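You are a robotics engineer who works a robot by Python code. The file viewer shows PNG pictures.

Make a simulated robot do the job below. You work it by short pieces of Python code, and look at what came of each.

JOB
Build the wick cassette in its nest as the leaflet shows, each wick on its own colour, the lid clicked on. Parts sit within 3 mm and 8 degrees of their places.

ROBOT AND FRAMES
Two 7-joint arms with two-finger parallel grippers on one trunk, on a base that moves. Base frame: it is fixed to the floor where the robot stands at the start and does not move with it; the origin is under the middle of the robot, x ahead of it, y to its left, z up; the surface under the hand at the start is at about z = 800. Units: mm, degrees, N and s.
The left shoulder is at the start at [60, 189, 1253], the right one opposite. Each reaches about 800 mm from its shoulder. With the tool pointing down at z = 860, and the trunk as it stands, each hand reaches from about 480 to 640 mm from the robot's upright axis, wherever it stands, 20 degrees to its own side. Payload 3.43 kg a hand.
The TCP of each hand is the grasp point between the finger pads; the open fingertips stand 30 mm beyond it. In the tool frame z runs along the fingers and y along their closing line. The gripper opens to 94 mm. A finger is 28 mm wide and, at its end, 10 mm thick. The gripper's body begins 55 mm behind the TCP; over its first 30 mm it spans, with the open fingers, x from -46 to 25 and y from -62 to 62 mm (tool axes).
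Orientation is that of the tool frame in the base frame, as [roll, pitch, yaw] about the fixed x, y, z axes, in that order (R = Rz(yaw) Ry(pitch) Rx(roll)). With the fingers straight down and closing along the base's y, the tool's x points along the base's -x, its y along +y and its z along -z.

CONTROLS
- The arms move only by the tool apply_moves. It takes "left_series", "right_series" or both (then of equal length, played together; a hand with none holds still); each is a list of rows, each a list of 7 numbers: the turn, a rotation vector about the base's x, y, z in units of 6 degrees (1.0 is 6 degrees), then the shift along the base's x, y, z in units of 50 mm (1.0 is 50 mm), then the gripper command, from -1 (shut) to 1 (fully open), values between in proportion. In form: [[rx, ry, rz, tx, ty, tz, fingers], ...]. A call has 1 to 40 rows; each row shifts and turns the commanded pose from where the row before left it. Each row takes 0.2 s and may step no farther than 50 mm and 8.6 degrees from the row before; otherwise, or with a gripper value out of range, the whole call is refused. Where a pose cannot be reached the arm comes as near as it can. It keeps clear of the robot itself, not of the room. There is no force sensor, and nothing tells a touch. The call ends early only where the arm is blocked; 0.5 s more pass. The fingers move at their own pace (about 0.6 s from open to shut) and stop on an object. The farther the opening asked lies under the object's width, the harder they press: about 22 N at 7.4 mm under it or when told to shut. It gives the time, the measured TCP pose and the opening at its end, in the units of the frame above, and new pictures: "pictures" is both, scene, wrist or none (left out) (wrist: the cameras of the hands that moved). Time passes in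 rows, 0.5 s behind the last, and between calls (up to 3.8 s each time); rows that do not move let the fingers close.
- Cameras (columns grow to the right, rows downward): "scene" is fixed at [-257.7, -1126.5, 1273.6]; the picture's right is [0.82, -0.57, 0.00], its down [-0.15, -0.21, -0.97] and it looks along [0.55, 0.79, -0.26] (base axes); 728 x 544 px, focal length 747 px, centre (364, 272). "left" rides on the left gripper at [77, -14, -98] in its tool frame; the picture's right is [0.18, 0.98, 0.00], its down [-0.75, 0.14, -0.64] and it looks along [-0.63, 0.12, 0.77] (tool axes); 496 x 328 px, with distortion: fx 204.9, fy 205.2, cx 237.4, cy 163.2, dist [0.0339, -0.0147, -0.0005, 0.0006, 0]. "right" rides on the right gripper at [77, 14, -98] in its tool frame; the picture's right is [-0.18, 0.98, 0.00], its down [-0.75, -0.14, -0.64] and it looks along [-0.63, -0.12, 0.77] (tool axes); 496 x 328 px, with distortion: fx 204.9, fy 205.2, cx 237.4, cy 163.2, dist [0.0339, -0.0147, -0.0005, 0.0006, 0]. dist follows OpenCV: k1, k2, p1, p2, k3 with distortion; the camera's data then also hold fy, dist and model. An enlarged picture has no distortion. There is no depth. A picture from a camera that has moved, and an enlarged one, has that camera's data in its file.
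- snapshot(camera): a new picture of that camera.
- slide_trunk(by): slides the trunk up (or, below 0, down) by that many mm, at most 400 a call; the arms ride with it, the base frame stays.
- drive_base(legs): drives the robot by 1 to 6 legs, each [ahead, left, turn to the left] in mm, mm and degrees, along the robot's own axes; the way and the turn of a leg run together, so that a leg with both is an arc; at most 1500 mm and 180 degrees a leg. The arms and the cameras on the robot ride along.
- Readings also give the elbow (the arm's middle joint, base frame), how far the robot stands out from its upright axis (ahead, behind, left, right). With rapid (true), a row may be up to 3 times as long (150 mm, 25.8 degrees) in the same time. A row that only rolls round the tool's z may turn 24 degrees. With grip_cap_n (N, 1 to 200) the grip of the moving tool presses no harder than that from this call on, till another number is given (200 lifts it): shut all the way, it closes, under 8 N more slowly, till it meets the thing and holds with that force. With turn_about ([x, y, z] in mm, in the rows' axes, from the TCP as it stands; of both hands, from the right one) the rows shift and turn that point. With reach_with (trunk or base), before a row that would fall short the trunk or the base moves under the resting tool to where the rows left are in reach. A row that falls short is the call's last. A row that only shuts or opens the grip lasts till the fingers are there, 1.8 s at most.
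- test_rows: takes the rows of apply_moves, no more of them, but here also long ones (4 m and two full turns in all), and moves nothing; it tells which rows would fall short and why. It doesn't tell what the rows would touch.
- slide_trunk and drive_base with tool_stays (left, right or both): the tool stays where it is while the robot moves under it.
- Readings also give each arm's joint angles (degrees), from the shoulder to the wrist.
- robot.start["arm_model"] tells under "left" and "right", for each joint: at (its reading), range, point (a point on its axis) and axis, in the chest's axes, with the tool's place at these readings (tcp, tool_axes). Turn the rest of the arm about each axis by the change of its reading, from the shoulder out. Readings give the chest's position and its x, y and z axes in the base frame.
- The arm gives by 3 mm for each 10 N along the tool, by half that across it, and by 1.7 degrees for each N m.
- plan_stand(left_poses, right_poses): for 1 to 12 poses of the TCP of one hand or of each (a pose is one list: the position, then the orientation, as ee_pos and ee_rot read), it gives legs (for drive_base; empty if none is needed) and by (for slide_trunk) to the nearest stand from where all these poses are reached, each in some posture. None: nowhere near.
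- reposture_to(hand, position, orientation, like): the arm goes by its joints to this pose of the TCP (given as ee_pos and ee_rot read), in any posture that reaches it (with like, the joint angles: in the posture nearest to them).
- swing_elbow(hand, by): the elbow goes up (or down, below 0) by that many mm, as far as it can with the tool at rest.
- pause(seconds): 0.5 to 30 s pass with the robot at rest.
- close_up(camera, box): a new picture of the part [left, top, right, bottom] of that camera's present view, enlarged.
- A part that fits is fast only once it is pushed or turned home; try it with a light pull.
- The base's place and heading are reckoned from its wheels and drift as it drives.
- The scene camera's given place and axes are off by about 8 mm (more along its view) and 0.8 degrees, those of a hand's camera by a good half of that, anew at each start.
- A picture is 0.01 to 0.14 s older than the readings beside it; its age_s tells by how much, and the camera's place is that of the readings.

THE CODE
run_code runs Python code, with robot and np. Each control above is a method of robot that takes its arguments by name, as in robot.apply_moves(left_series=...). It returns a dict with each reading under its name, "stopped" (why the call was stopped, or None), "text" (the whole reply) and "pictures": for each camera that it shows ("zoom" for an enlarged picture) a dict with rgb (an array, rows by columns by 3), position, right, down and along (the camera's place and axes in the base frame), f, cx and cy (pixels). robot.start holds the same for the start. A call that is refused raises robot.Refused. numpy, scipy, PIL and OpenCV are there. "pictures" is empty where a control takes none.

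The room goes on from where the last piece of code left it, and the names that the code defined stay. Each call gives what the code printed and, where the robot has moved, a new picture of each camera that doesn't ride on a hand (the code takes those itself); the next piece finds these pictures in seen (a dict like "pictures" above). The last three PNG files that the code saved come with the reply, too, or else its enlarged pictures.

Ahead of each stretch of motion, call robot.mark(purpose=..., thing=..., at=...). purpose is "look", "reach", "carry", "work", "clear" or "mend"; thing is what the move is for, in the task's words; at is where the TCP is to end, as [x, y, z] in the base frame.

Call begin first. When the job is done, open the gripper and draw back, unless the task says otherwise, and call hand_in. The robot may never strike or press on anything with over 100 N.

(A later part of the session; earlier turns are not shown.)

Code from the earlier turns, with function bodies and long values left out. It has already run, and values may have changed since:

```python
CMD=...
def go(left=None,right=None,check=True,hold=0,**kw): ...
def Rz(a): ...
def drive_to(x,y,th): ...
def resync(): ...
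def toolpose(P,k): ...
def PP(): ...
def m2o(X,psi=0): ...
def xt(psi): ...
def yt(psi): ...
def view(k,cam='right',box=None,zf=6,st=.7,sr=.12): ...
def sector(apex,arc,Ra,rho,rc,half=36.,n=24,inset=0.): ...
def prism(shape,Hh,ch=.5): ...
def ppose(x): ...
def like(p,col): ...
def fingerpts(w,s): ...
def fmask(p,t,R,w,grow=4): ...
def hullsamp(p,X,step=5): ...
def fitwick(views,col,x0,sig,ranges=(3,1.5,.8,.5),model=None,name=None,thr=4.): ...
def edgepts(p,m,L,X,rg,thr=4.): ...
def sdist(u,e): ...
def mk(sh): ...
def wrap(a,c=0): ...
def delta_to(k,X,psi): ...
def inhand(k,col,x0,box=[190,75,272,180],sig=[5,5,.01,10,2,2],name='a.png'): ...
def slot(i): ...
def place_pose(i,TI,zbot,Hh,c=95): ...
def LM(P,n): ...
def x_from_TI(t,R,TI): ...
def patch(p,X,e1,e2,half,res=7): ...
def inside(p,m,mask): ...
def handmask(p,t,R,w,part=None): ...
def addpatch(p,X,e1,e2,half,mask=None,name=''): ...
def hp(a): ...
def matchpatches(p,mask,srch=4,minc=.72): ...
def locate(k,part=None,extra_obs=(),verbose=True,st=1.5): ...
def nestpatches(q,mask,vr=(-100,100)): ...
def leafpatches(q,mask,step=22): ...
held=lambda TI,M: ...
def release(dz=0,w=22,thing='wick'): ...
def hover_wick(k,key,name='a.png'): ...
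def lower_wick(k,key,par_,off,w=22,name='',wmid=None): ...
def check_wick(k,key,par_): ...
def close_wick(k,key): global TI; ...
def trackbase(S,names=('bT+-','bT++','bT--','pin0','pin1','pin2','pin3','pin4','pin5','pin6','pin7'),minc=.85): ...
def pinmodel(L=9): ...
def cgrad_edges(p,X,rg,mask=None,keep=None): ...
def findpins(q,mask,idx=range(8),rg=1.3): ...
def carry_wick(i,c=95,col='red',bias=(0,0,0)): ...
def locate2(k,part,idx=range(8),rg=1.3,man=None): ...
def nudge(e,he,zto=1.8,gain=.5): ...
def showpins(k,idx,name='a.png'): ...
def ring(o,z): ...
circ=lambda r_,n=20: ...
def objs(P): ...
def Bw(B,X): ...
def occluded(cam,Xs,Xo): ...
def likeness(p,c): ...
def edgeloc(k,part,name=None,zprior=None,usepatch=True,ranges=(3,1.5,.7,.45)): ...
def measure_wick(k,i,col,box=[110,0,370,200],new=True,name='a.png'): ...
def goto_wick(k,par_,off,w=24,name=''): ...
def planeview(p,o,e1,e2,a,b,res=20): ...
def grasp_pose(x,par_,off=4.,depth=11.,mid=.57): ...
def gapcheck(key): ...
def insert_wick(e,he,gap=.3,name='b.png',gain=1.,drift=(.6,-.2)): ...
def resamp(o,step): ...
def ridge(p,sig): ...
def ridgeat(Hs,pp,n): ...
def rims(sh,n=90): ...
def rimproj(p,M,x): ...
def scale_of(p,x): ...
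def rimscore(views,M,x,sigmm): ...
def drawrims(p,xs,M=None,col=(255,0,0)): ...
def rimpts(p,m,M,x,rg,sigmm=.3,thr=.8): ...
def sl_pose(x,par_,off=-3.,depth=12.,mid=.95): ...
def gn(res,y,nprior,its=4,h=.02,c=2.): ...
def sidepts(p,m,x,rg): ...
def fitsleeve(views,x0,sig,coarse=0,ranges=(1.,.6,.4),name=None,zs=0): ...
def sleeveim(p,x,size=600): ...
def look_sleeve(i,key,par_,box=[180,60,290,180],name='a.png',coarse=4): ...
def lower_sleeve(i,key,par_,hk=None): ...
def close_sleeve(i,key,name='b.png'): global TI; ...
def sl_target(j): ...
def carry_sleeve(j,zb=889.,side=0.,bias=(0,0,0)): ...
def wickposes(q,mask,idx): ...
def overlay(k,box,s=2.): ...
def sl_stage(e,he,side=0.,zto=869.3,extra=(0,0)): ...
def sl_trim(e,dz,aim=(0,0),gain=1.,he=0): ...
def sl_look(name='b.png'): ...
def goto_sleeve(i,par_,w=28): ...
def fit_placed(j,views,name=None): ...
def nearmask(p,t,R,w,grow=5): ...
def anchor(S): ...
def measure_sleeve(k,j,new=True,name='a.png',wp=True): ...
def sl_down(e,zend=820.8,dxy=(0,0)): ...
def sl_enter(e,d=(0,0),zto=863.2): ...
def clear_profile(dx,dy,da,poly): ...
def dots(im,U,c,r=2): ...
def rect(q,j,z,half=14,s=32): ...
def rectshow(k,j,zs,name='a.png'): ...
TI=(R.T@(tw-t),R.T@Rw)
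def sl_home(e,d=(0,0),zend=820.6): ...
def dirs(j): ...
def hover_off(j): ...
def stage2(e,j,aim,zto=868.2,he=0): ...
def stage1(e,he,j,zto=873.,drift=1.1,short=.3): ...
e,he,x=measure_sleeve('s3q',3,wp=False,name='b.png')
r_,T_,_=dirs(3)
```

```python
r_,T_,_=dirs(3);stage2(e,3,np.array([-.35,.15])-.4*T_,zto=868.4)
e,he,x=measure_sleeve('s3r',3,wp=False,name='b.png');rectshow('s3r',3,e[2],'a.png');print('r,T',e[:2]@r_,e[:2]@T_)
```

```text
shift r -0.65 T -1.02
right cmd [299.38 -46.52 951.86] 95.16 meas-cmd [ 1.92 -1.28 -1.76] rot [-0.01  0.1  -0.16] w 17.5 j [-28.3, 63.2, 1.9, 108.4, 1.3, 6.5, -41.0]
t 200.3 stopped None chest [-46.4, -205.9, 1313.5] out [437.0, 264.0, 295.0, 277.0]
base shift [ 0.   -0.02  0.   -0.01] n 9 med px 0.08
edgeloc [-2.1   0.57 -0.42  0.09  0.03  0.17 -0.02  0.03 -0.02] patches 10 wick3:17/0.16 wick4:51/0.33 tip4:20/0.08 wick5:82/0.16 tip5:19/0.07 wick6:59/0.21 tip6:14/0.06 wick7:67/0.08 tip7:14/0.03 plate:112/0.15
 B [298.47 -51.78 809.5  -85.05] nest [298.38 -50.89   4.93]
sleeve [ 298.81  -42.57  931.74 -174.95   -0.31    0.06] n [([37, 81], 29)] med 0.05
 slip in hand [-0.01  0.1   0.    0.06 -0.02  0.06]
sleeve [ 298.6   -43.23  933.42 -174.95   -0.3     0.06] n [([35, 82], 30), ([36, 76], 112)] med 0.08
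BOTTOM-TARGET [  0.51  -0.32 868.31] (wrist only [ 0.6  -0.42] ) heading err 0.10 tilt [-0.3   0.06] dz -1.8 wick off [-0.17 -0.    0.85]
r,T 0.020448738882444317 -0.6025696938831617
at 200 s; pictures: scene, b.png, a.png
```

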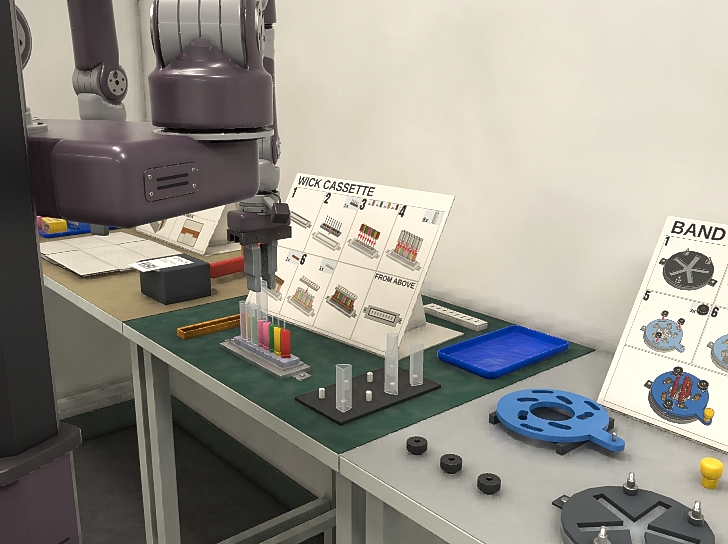

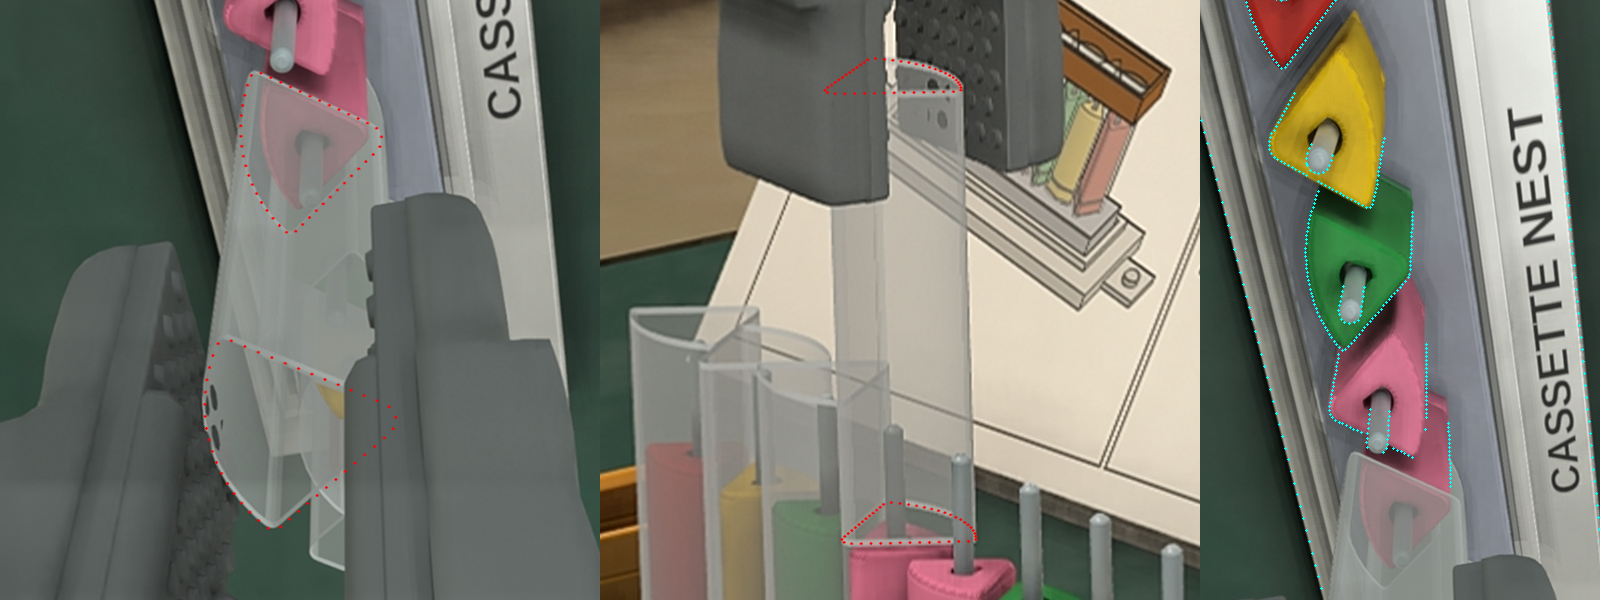

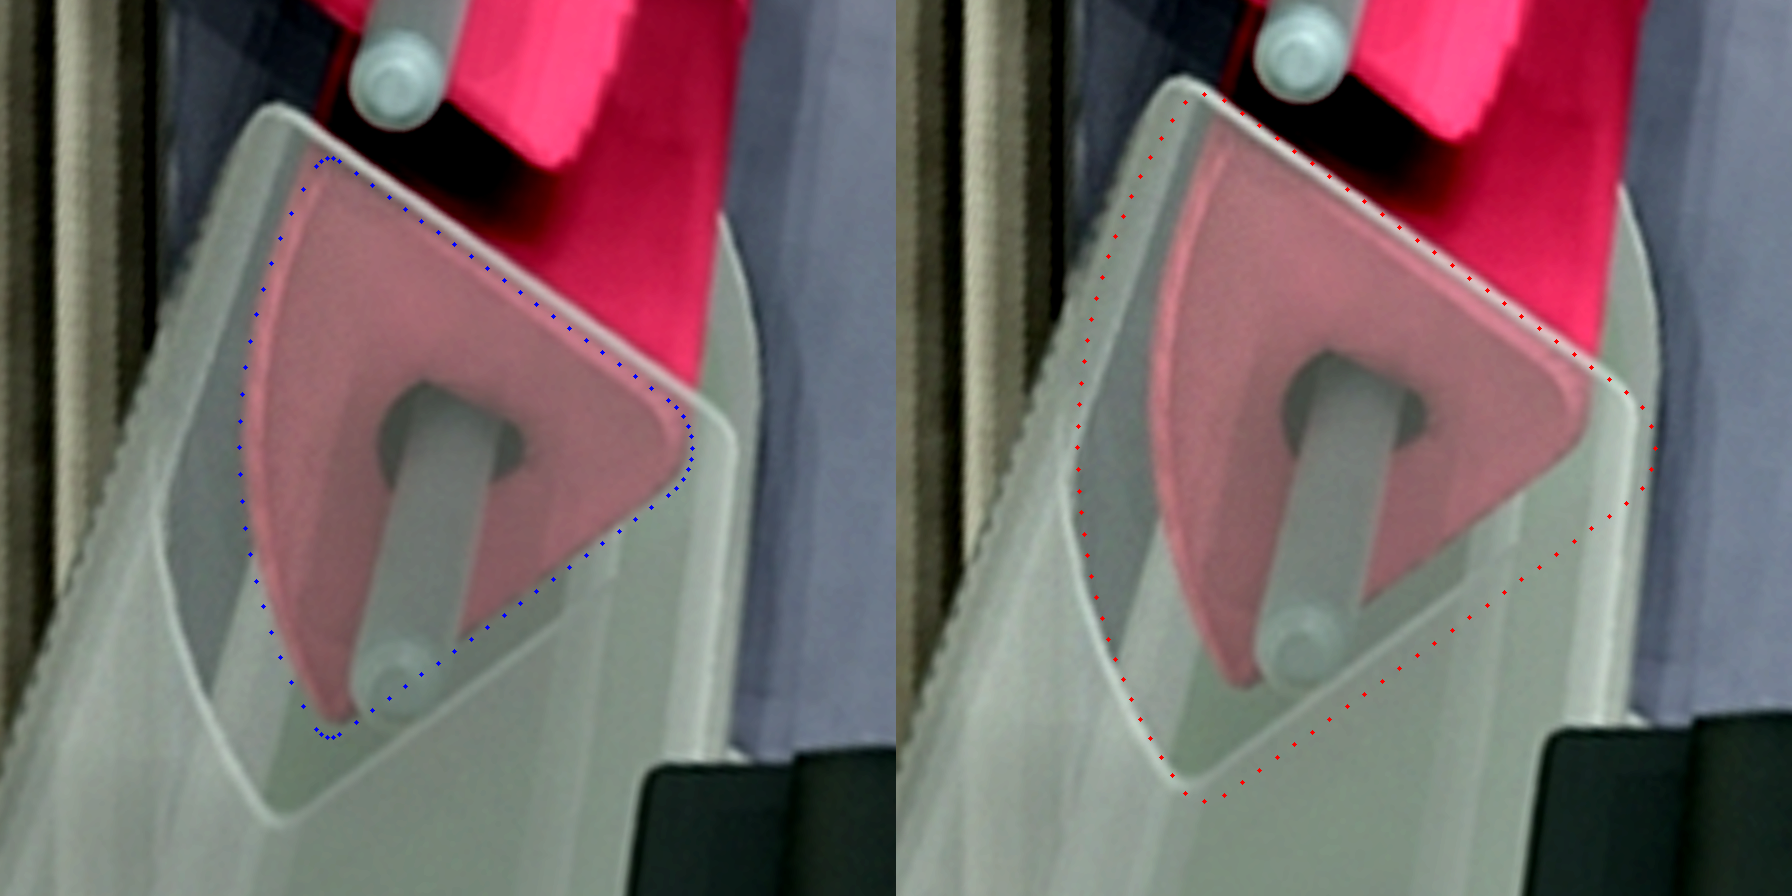

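```python
c=CMD['right'];go(right=[(c['p']+np.r_[.62*T_,-.7],c['psi'],0,1.8)],ease=False)
e,he,x=measure_sleeve('s3s',3,wp=False,name='b.png');rectshow('s3s',3,e[2],'a.png');print('r,T',e[:2]@r_,e[:2]@T_)
```

```text
right cmd [298.87 -46.17 951.16] 95.16 meas-cmd [-0.67 -1.03 -1.76] rot [-0.01  0.1  -0.16] w 17.5 j [-28.5, 63.3, 1.9, 108.3, 1.2, 6.4, -40.8]
t 200.8 stopped None chest [-46.5, -206.0, 1313.5] out [436.0, 264.0, 295.0, 277.0]
base shift [0.01 0.   0.   0.  ] n 11 med px 0.06
edgeloc [-0.4  -0.22 -0.08  0.08 -0.02  0.16 -0.03  0.05 -0.02] patches 9 wick3:17/0.17 wick4:49/0.34 tip4:20/0.09 wick5:81/0.16 tip5:19/0.07 wick6:59/0.22 tip6:14/0.06 wick7:65/0.08 tip7:14/0.05 plate:112/0.14
 B [298.44 -51.73 809.5  -85.07] nest [298.38 -50.89   4.93]
sleeve [ 298.66  -42.13  930.64 -174.94   -0.29    0.  ] n [([38, 79], 33)] med 0.04
 slip in hand [-0.02  0.08  0.    0.07  0.    0.05]
sleeve [ 298.37  -42.78  932.46 -174.94   -0.29    0.  ] n [([29, 80], 32), ([36, 80], 111)] med 0.10
BOTTOM-TARGET [  0.36   0.09 867.35] (wrist only [ 0.53 -0.01] ) heading err 0.13 tilt [-0.29  0.  ] dz -1.8 wick off [-0.17 -0.    0.85]
r,T 0.276920933820004 -0.24989172786548122
at 201 s; pictures: scene, b.png, a.png
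```

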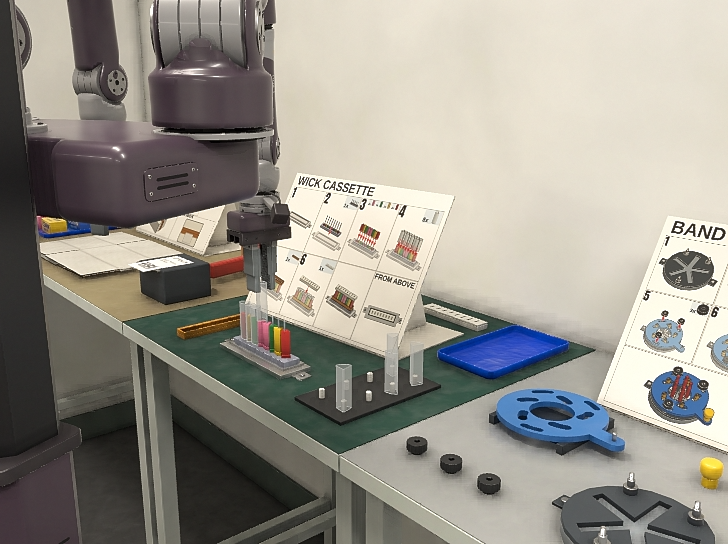

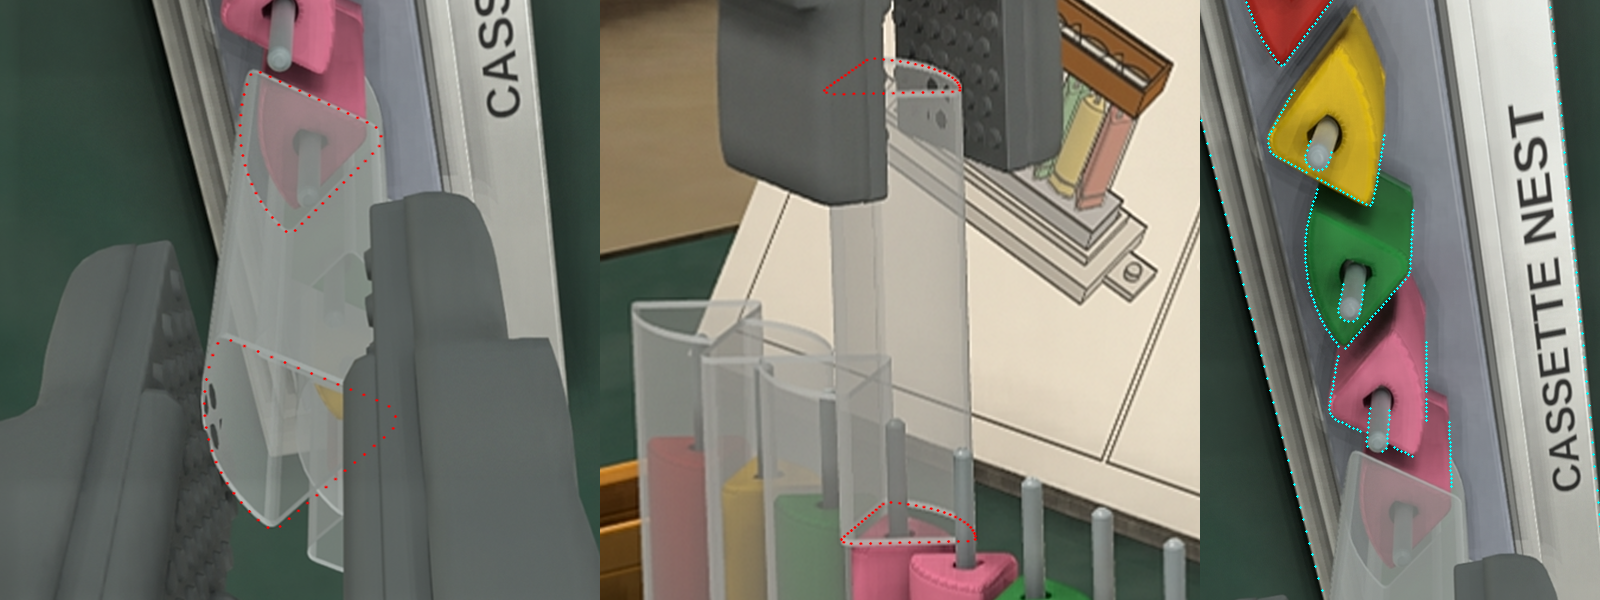

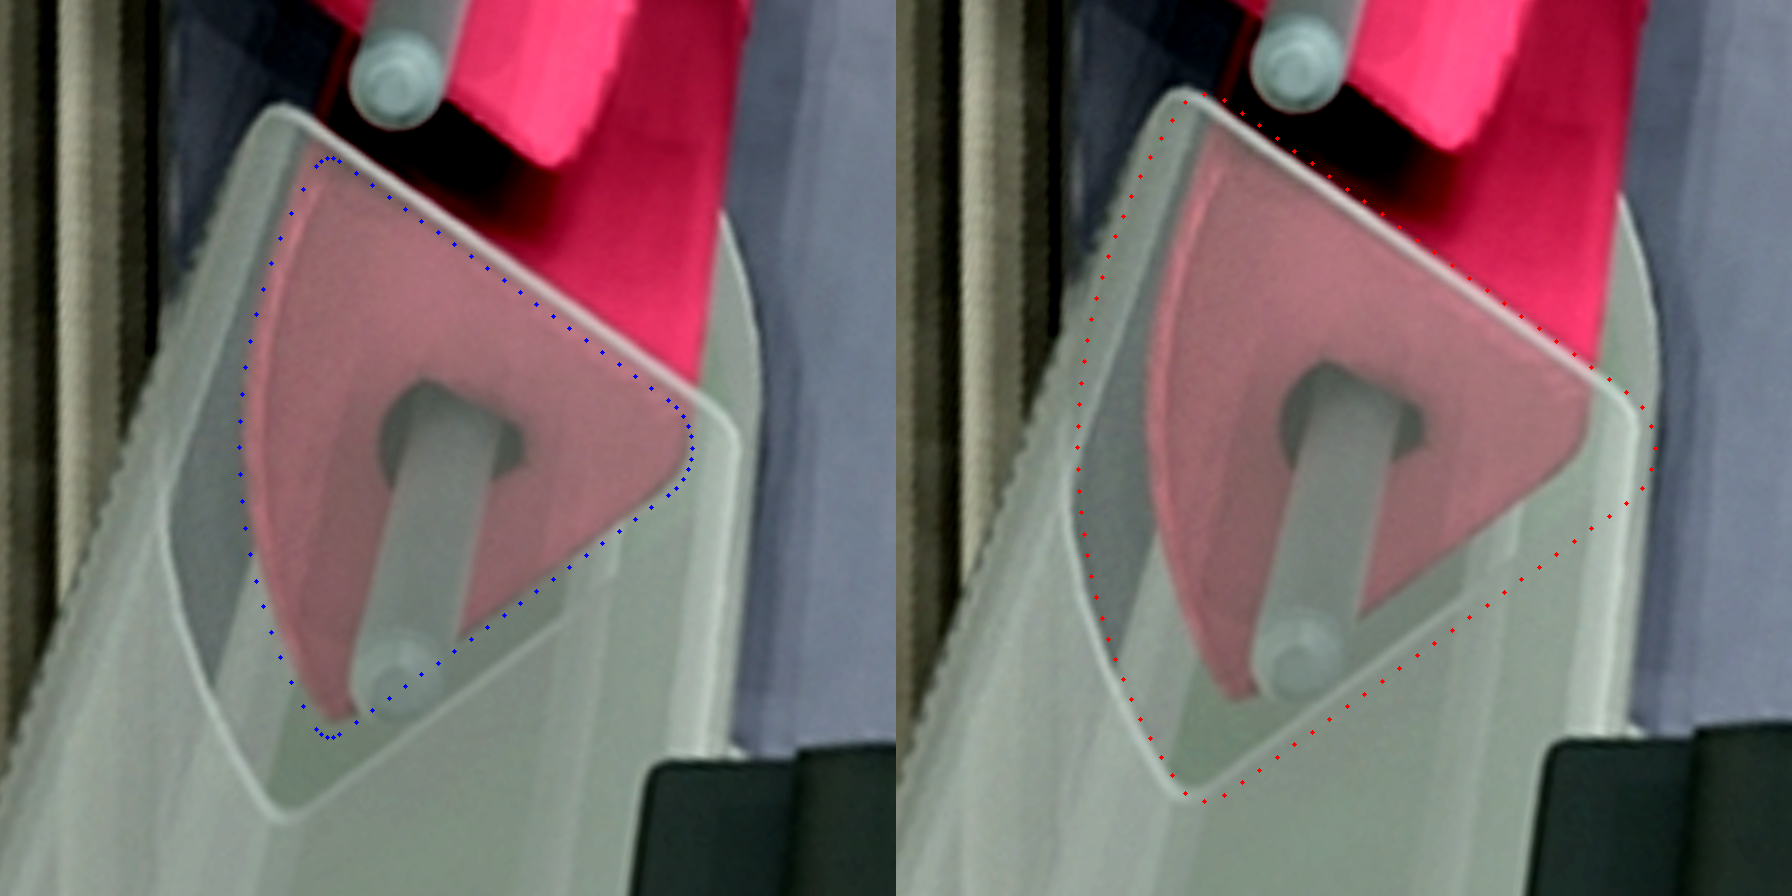

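```python
c=CMD['right'];p=c['p']+[-.55,.0,0];go(right=[(p,c['psi'],0,1.8),(p-[0,0,3.2],c['psi'],0,1.7)],ease=False)
e,he,x=measure_sleeve('s3t',3,wp=False,name='b.png');rectshow('s3t',3,e[2],'a.png')
```

```text
right cmd [298.32 -46.17 947.96] 95.16 meas-cmd [ 1.28  0.07 -1.26] rot [-0.01  0.1  -0.16] w 17.5 j [-28.5, 63.7, 2.1, 108.1, 1.3, 6.1, -40.8]
t 201.6 stopped None chest [-46.5, -205.9, 1313.4] out [436.0, 264.0, 295.0, 277.0]
base shift [-0. -0.  0. -0.] n 11 med px 0.05
edgeloc [-1.58 -0.21  0.51  0.08 -0.01  0.15  0.02  0.07 -0.02] patches 8 wick3:14/0.17 wick4:51/0.34 tip4:15/0.10 wick5:82/0.17 tip5:19/0.07 wick6:57/0.21 tip6:14/0.06 wick7:67/0.09 tip7:14/0.04 plate:111/0.15
 B [298.46 -51.66 809.5  -85.09] nest [298.38 -50.89   4.93]
sleeve [ 297.73  -42.15  928.42 -175.08   -0.32   -0.01] n [([38, 79], 31)] med 0.05
 slip in hand [-0.02  0.1   0.   -0.06 -0.02  0.02]
sleeve [ 297.54  -42.9   930.16 -175.08   -0.32   -0.01] n [([37, 79], 29), ([36, 71], 99)] med 0.09
BOTTOM-TARGET [ -0.47  -0.13 865.05] (wrist only [-0.41 -0.22] ) heading err 0.01 tilt [-0.32 -0.01] dz -2.0 wick off [-0.17 -0.    0.85]
at 202 s; pictures: scene, b.png, a.png
```

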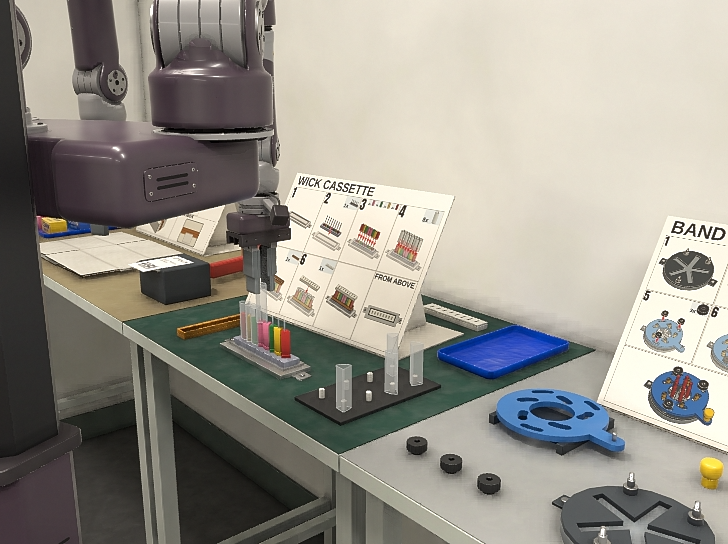

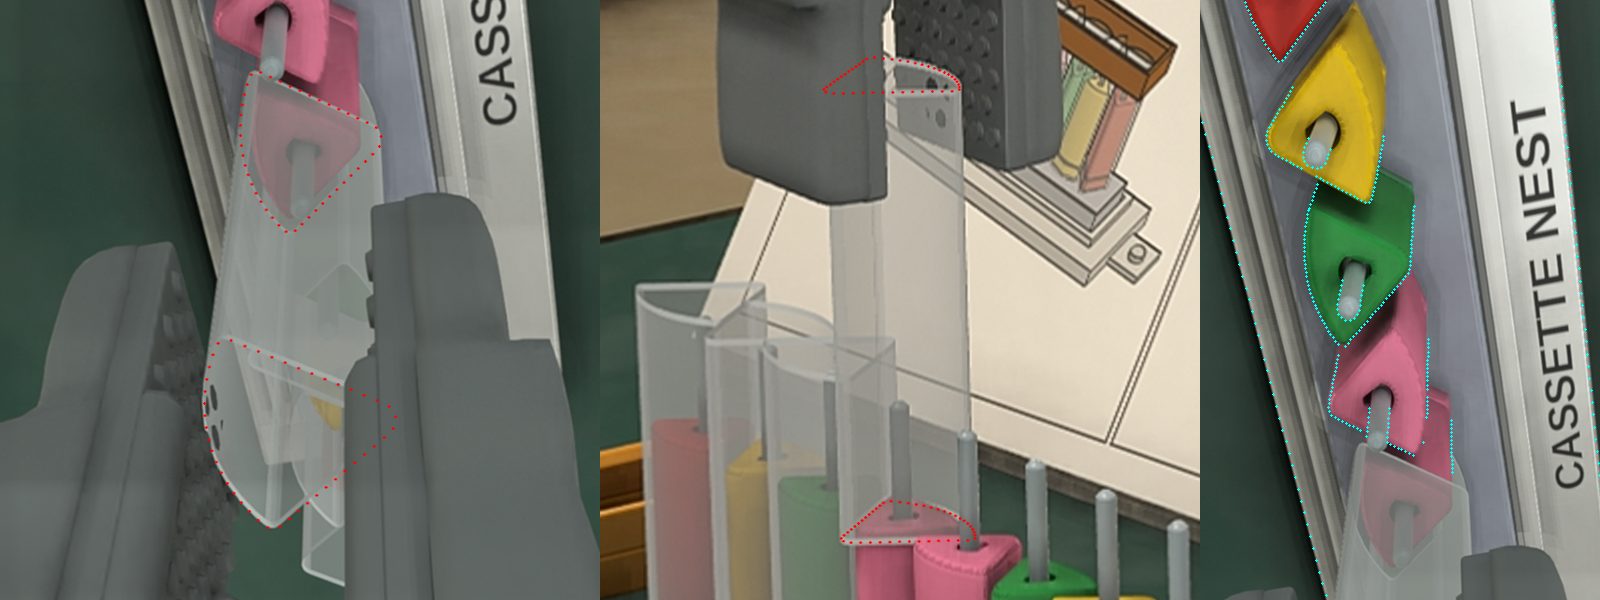

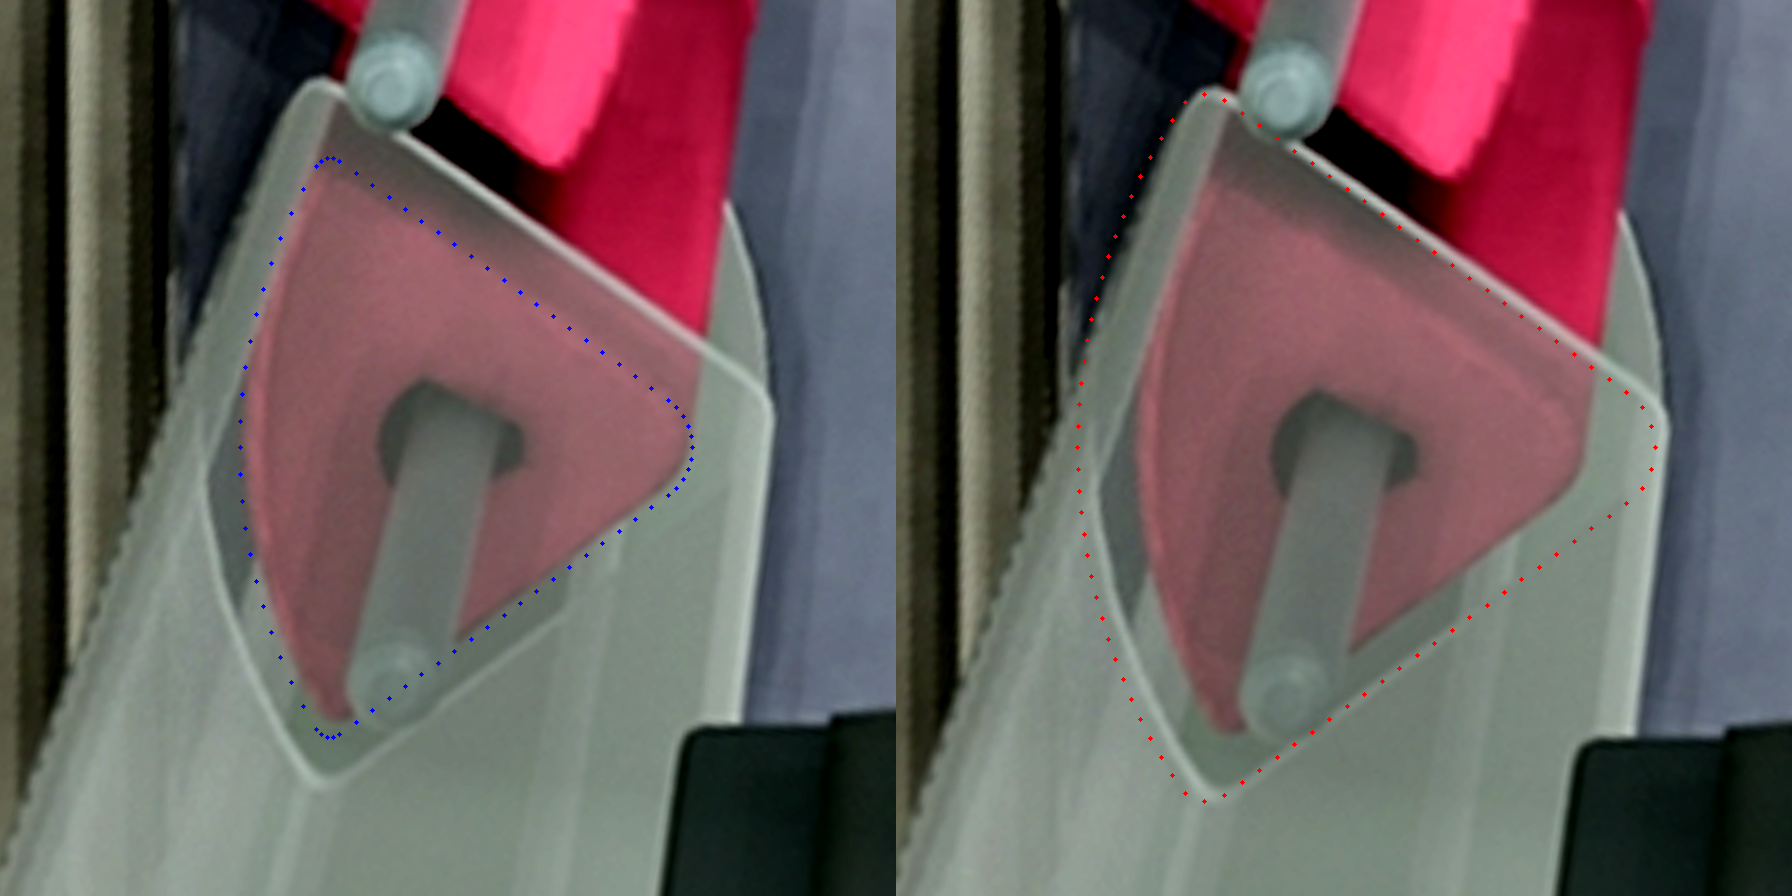

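```python
sl_home(e,(.2,.1),zend=820.4);sl_look()
```

```text
right cmd [298.52 -46.07 903.31] 95.16 meas-cmd [-1.12 -0.63  1.19] rot [-0.01  0.1  -0.16] w 17.8 j [-28.5, 70.7, 3.4, 102.2, 2.5, 3.7, -42.0]
t 203.5 stopped None chest [-46.7, -205.9, 1313.5] out [435.0, 264.0, 295.0, 277.0]
base shift [-0.45 -0.04  0.   -0.09] n 7 med px 0.24
at 204 s; pictures: scene, b.png
```

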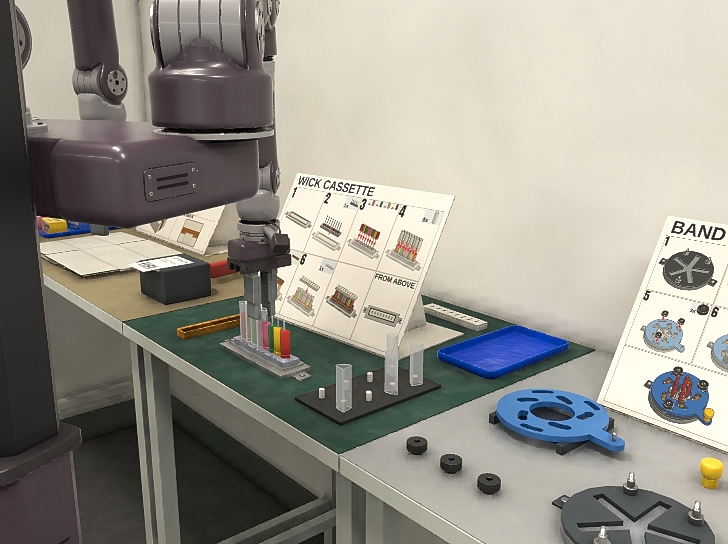

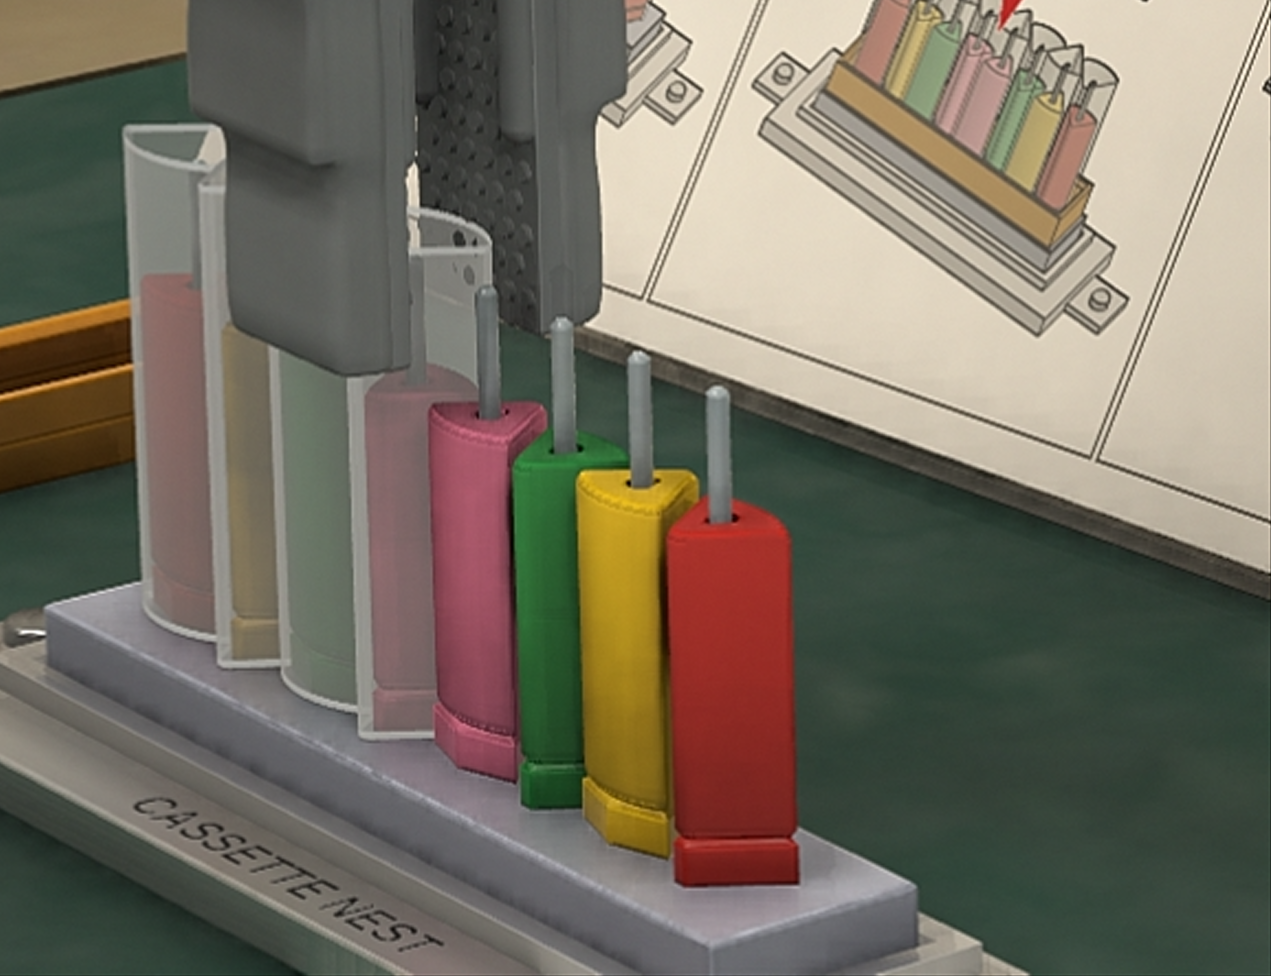

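```python
release(-.3,25,'clear sleeve on its wick');goto_sleeve(5,-1);look_sleeve(5,'s4h',-1);sl_look()
```

```text
right cmd [298.52 -46.07 903.01] 95.16 meas-cmd [-0.32 -1.13 -1.11] rot [-0.12  0.19 -0.16] w 24.5 j [-28.5, 70.9, 3.4, 102.0, 2.2, 3.8, -41.8]
t 204.2 stopped None chest [-46.3, -205.9, 1313.4] out [436.0, 264.0, 295.0, 277.0]
right cmd [ 385.73 -299.89  914.99] 115.3 meas-cmd [ 0.77 -0.81  1.31] rot [ 0.01  0.22 -0.3 ] w 27.8 j [17.9, 62.1, 13.8, 112.4, -0.6, -8.2, -105.5]
t 206.8 stopped None chest [-45.7, -207.8, 1314.8] out [427.0, 264.0, 294.0, 385.0]
sleeve [ 384.45 -295.99  871.44   24.45   -0.     -0.  ] n [([88, 79], 64)] med 0.07
MID IN TOOL [-4.71 -1.11 44.41] yaw -0.72
base shift [-0.29 -0.04  0.   -0.12] n 9 med px 0.23
at 207 s; pictures: scene, a.png, b.png
```

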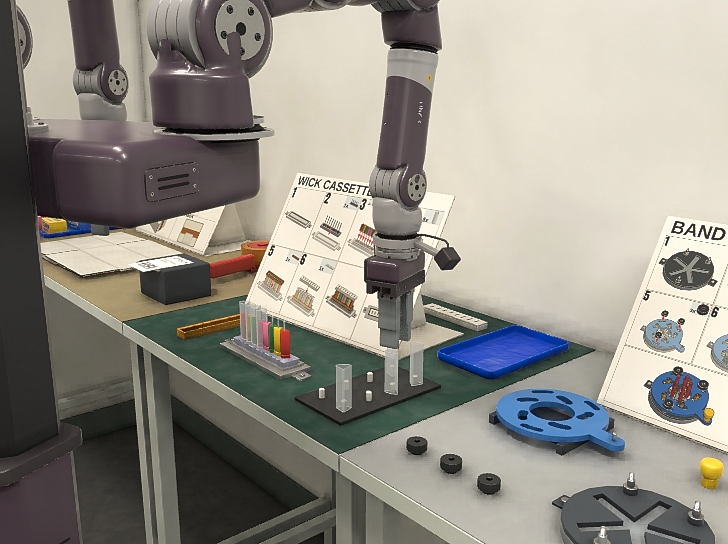

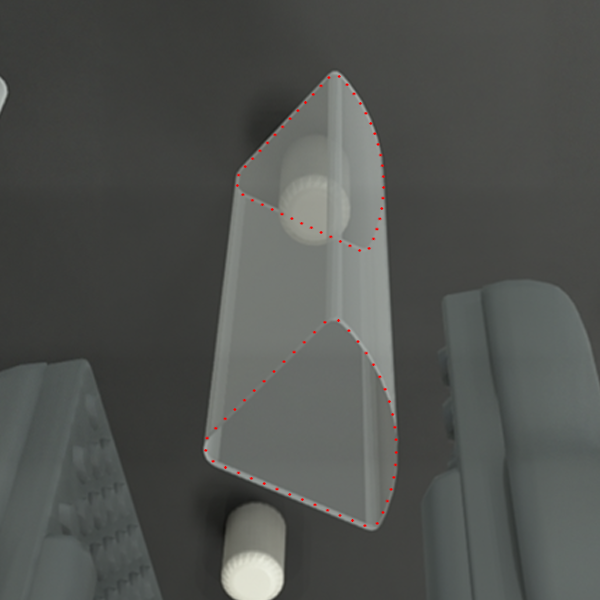

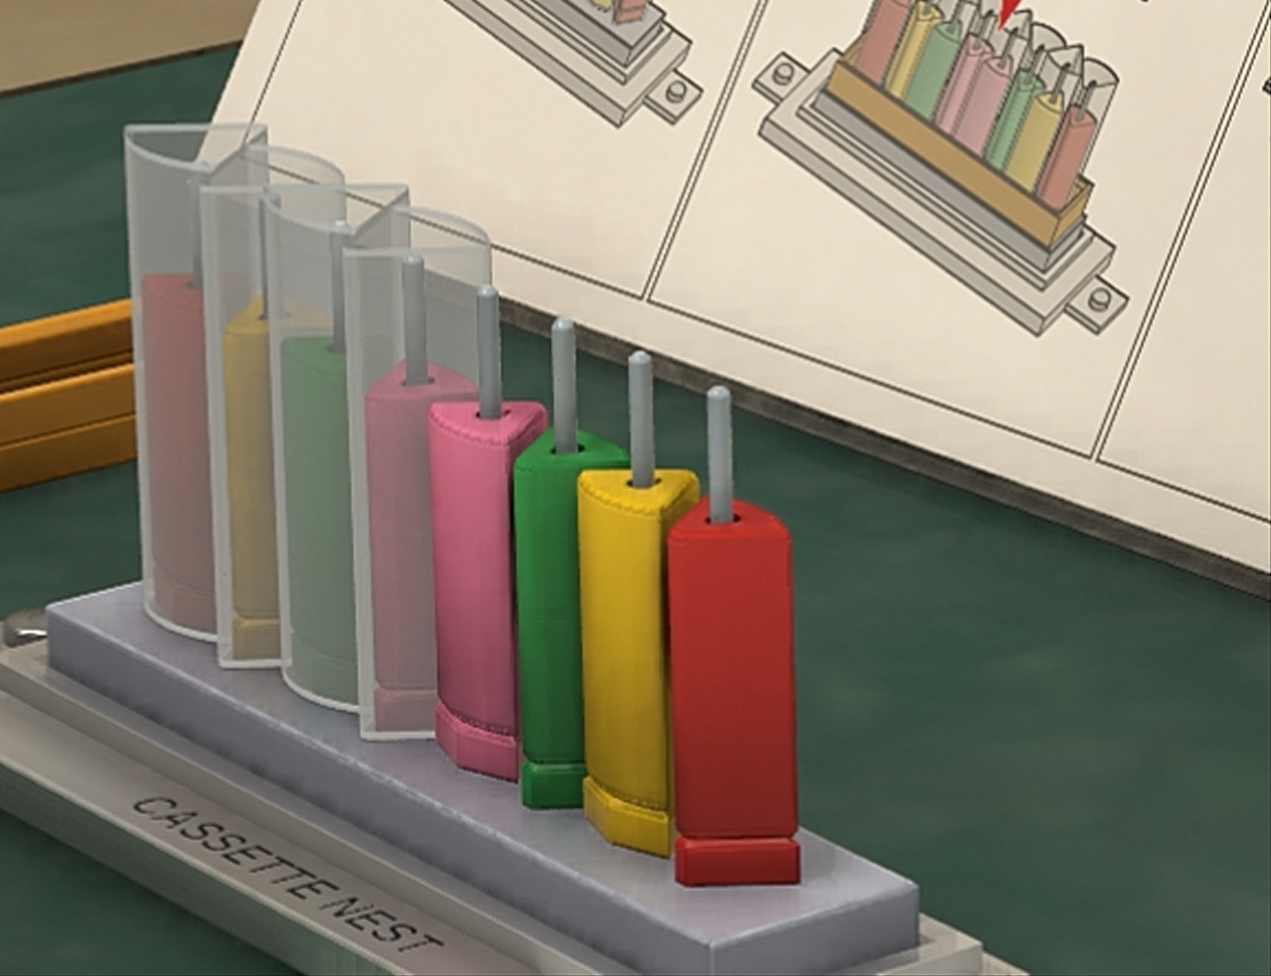

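```python
def hover_off(j):
    r,T,nf=dirs(j);return -1.0*nf-.5*T if j%2==0 else -1.4*T
e=lower_sleeve(5,'s4',-1)
if abs(e[1])<1.4:
    close_sleeve(5,'s4');assert abs(TI[0][1]-1)<.8
    carry_sleeve(4,890,side=0,bias=np.r_[hover_off(4)+[.7,1.3],-1.0]); e,he,x=measure_sleeve('s4p',4);print('wanted',hover_off(4))
```

```text
right cmd [ 385.8  -297.88  888.58] 114.58 meas-cmd [ 0.7  -1.92  0.02] rot [0.01 0.22 0.02] w 27.8 j [17.5, 66.9, 14.3, 108.2, -0.5, -9.2, -104.7]
t 208.0 stopped None chest [-45.7, -207.9, 1314.8] out [430.0, 264.0, 294.0, 383.0]
sleeve [ 383.89 -295.62  871.45   24.6    -0.     -0.01] n [([89, 78], 70)] med 0.10
MID IN TOOL [-3.01 -0.15 17.31] yaw -0.17
right cmd [ 385.8  -297.88  888.58] 114.58 meas-cmd [ 0.8  -2.12  0.42] rot [-0.08  0.18  0.02] w 17.8 j [17.6, 66.8, 14.4, 108.2, -0.6, -9.4, -104.7]
t 209.5 stopped None chest [-46.0, -207.9, 1314.8] out [430.0, 264.0, 294.0, 383.0]
sleeve [ 382.82 -295.7   871.45   24.68   -0.47    0.55] n [([38, 67], 29)] med 0.03
top in tool [-3.21  0.83 17.74] bottom [-2.98  1.4  82.85] heading-psi -90.08158181301691
right cmd [301.54 -65.31 971.84] 94.71 meas-cmd [ 1.66  0.11 -1.74] rot [-0.21  0.08 -0.21] w 17.8 j [-26.5, 56.3, 7.5, 110.1, -1.1, 6.3, -40.0]
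t 212.1 stopped None chest [-45.5, -207.5, 1315.6] out [431.0, 264.0, 295.0, 276.0]
base shift [-0.31 -0.09  0.   -0.15] n 10 med px 0.12
edgeloc [-1.24  0.06 -0.87 -0.   -0.04  0.18 -0.01 -0.19 -0.02] patches 9 wick3:16/0.10 wick4:35/0.26 wick5:77/0.15 tip5:21/0.08 wick6:63/0.17 tip6:18/0.08 wick7:86/0.08 tip7:14/0.07 plate:123/0.13
 B [298.14 -51.94 809.5  -85.25] nest [298.38 -50.89   4.93]
 wick 5 [-0.1  -0.24  0.84] 81; wick 6 [ 0.09  0.09 -0.96] 58; wick 7 [ 0.06  0.02 -0.89] 91;
sleeve [300.21 -59.91 952.09   4.45  -0.53   0.53] n [([37, 77], 26)] med 0.05
 slip in hand [ 0.01  0.14 -0.   -0.3  -0.07  0.  ]
sleeve [299.99 -60.41 953.15   4.45  -0.52   0.53] n [([36, 73], 26), ([9, 67], 96)] med 0.08
BOTTOM-TARGET [  0.84  -0.53 888.04] (wrist only [ 1.   -0.54] ) heading err -0.30 tilt [-0.52  0.53] dz -1.2 wick off [ 0.27 -0.32 -0.85]
wanted [-0.11 -1.15]
at 212 s; pictures: scene, b.png, a.png
```

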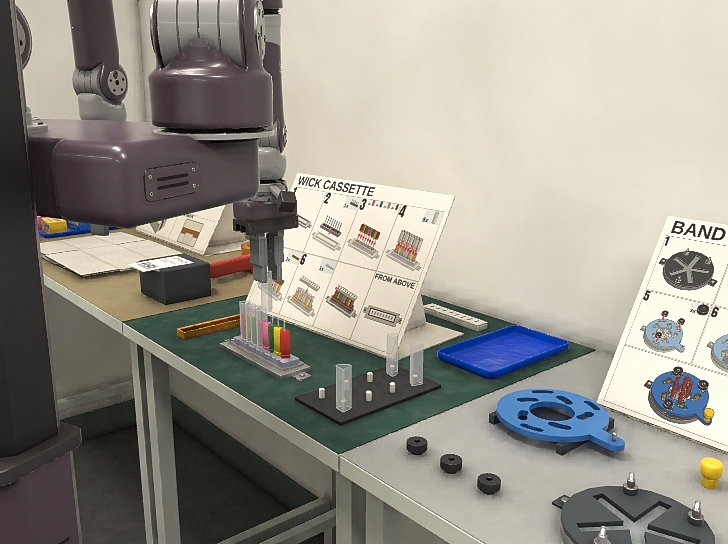

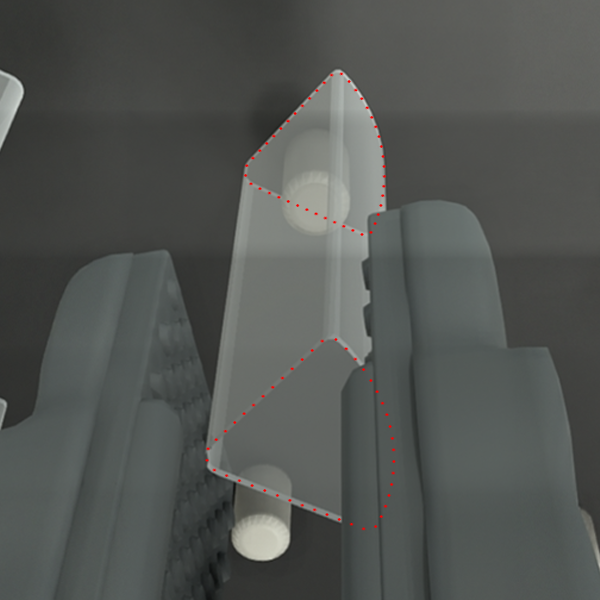

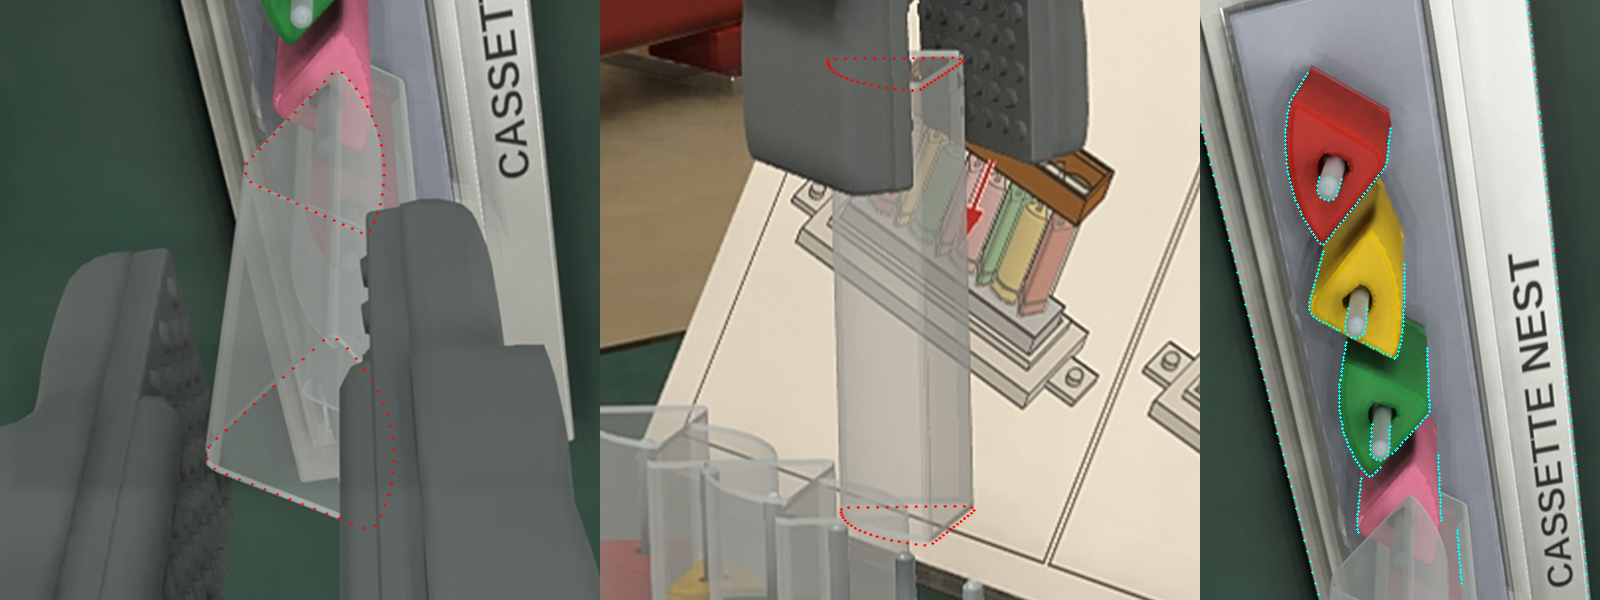

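```python
e+=[0,-.3,.9];r_,T_,_=dirs(4)
stage1(e,he,4,zto=872.,drift=.6,short=.45);e,he,x=measure_sleeve('s4q',4,wp=False,name='b.png');rectshow('s4q',4,e[2],'a.png');print('r,T',e[:2]@r_,e[:2]@T_)
```

```text
margin to neighbour 0.28 shift r 0.79 T 0.72
right cmd [301.42 -64.25 954.9 ] 94.71 meas-cmd [ 0.38 -0.75  0.5 ] rot [-0.2  -0.02 -0.11] w 17.8 j [-26.6, 58.7, 8.2, 108.4, -1.0, 4.8, -40.0]
t 213.3 stopped None chest [-45.6, -207.4, 1315.6] out [430.0, 264.0, 295.0, 276.0]
base shift [ 0.01  0.02  0.   -0.02] n 8 med px 0.09
edgeloc [-1.4  -0.23 -1.32  0.05  0.04  0.11  0.01  0.06 -0.  ] patches 8 wick4:16/0.26 wick5:74/0.15 tip5:21/0.09 wick6:62/0.16 tip6:15/0.06 wick7:87/0.09 tip7:16/0.06 plate:122/0.15
 B [298.17 -51.86 809.5  -85.28] nest [298.38 -50.89   4.93]
sleeve [298.46 -59.96 936.35   4.65  -0.56   0.31] n [([37, 77], 26)] med 0.06
 slip in hand [-0.16  0.15  0.   -0.14 -0.17 -0.2 ]
sleeve [298.26 -60.74 938.32   4.65  -0.56   0.31] n [([21, 77], 25), ([19, 86], 98)] med 0.09
BOTTOM-TARGET [ -0.66  -0.99 873.21] (wrist only [-0.58 -1.04] ) heading err -0.07 tilt [-0.56  0.31] dz -2.0 wick off [ 0.27 -0.32 -0.85]
r,T -1.1883233063176615 -0.03733068105061985
at 213 s; pictures: scene, b.png, a.png
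```

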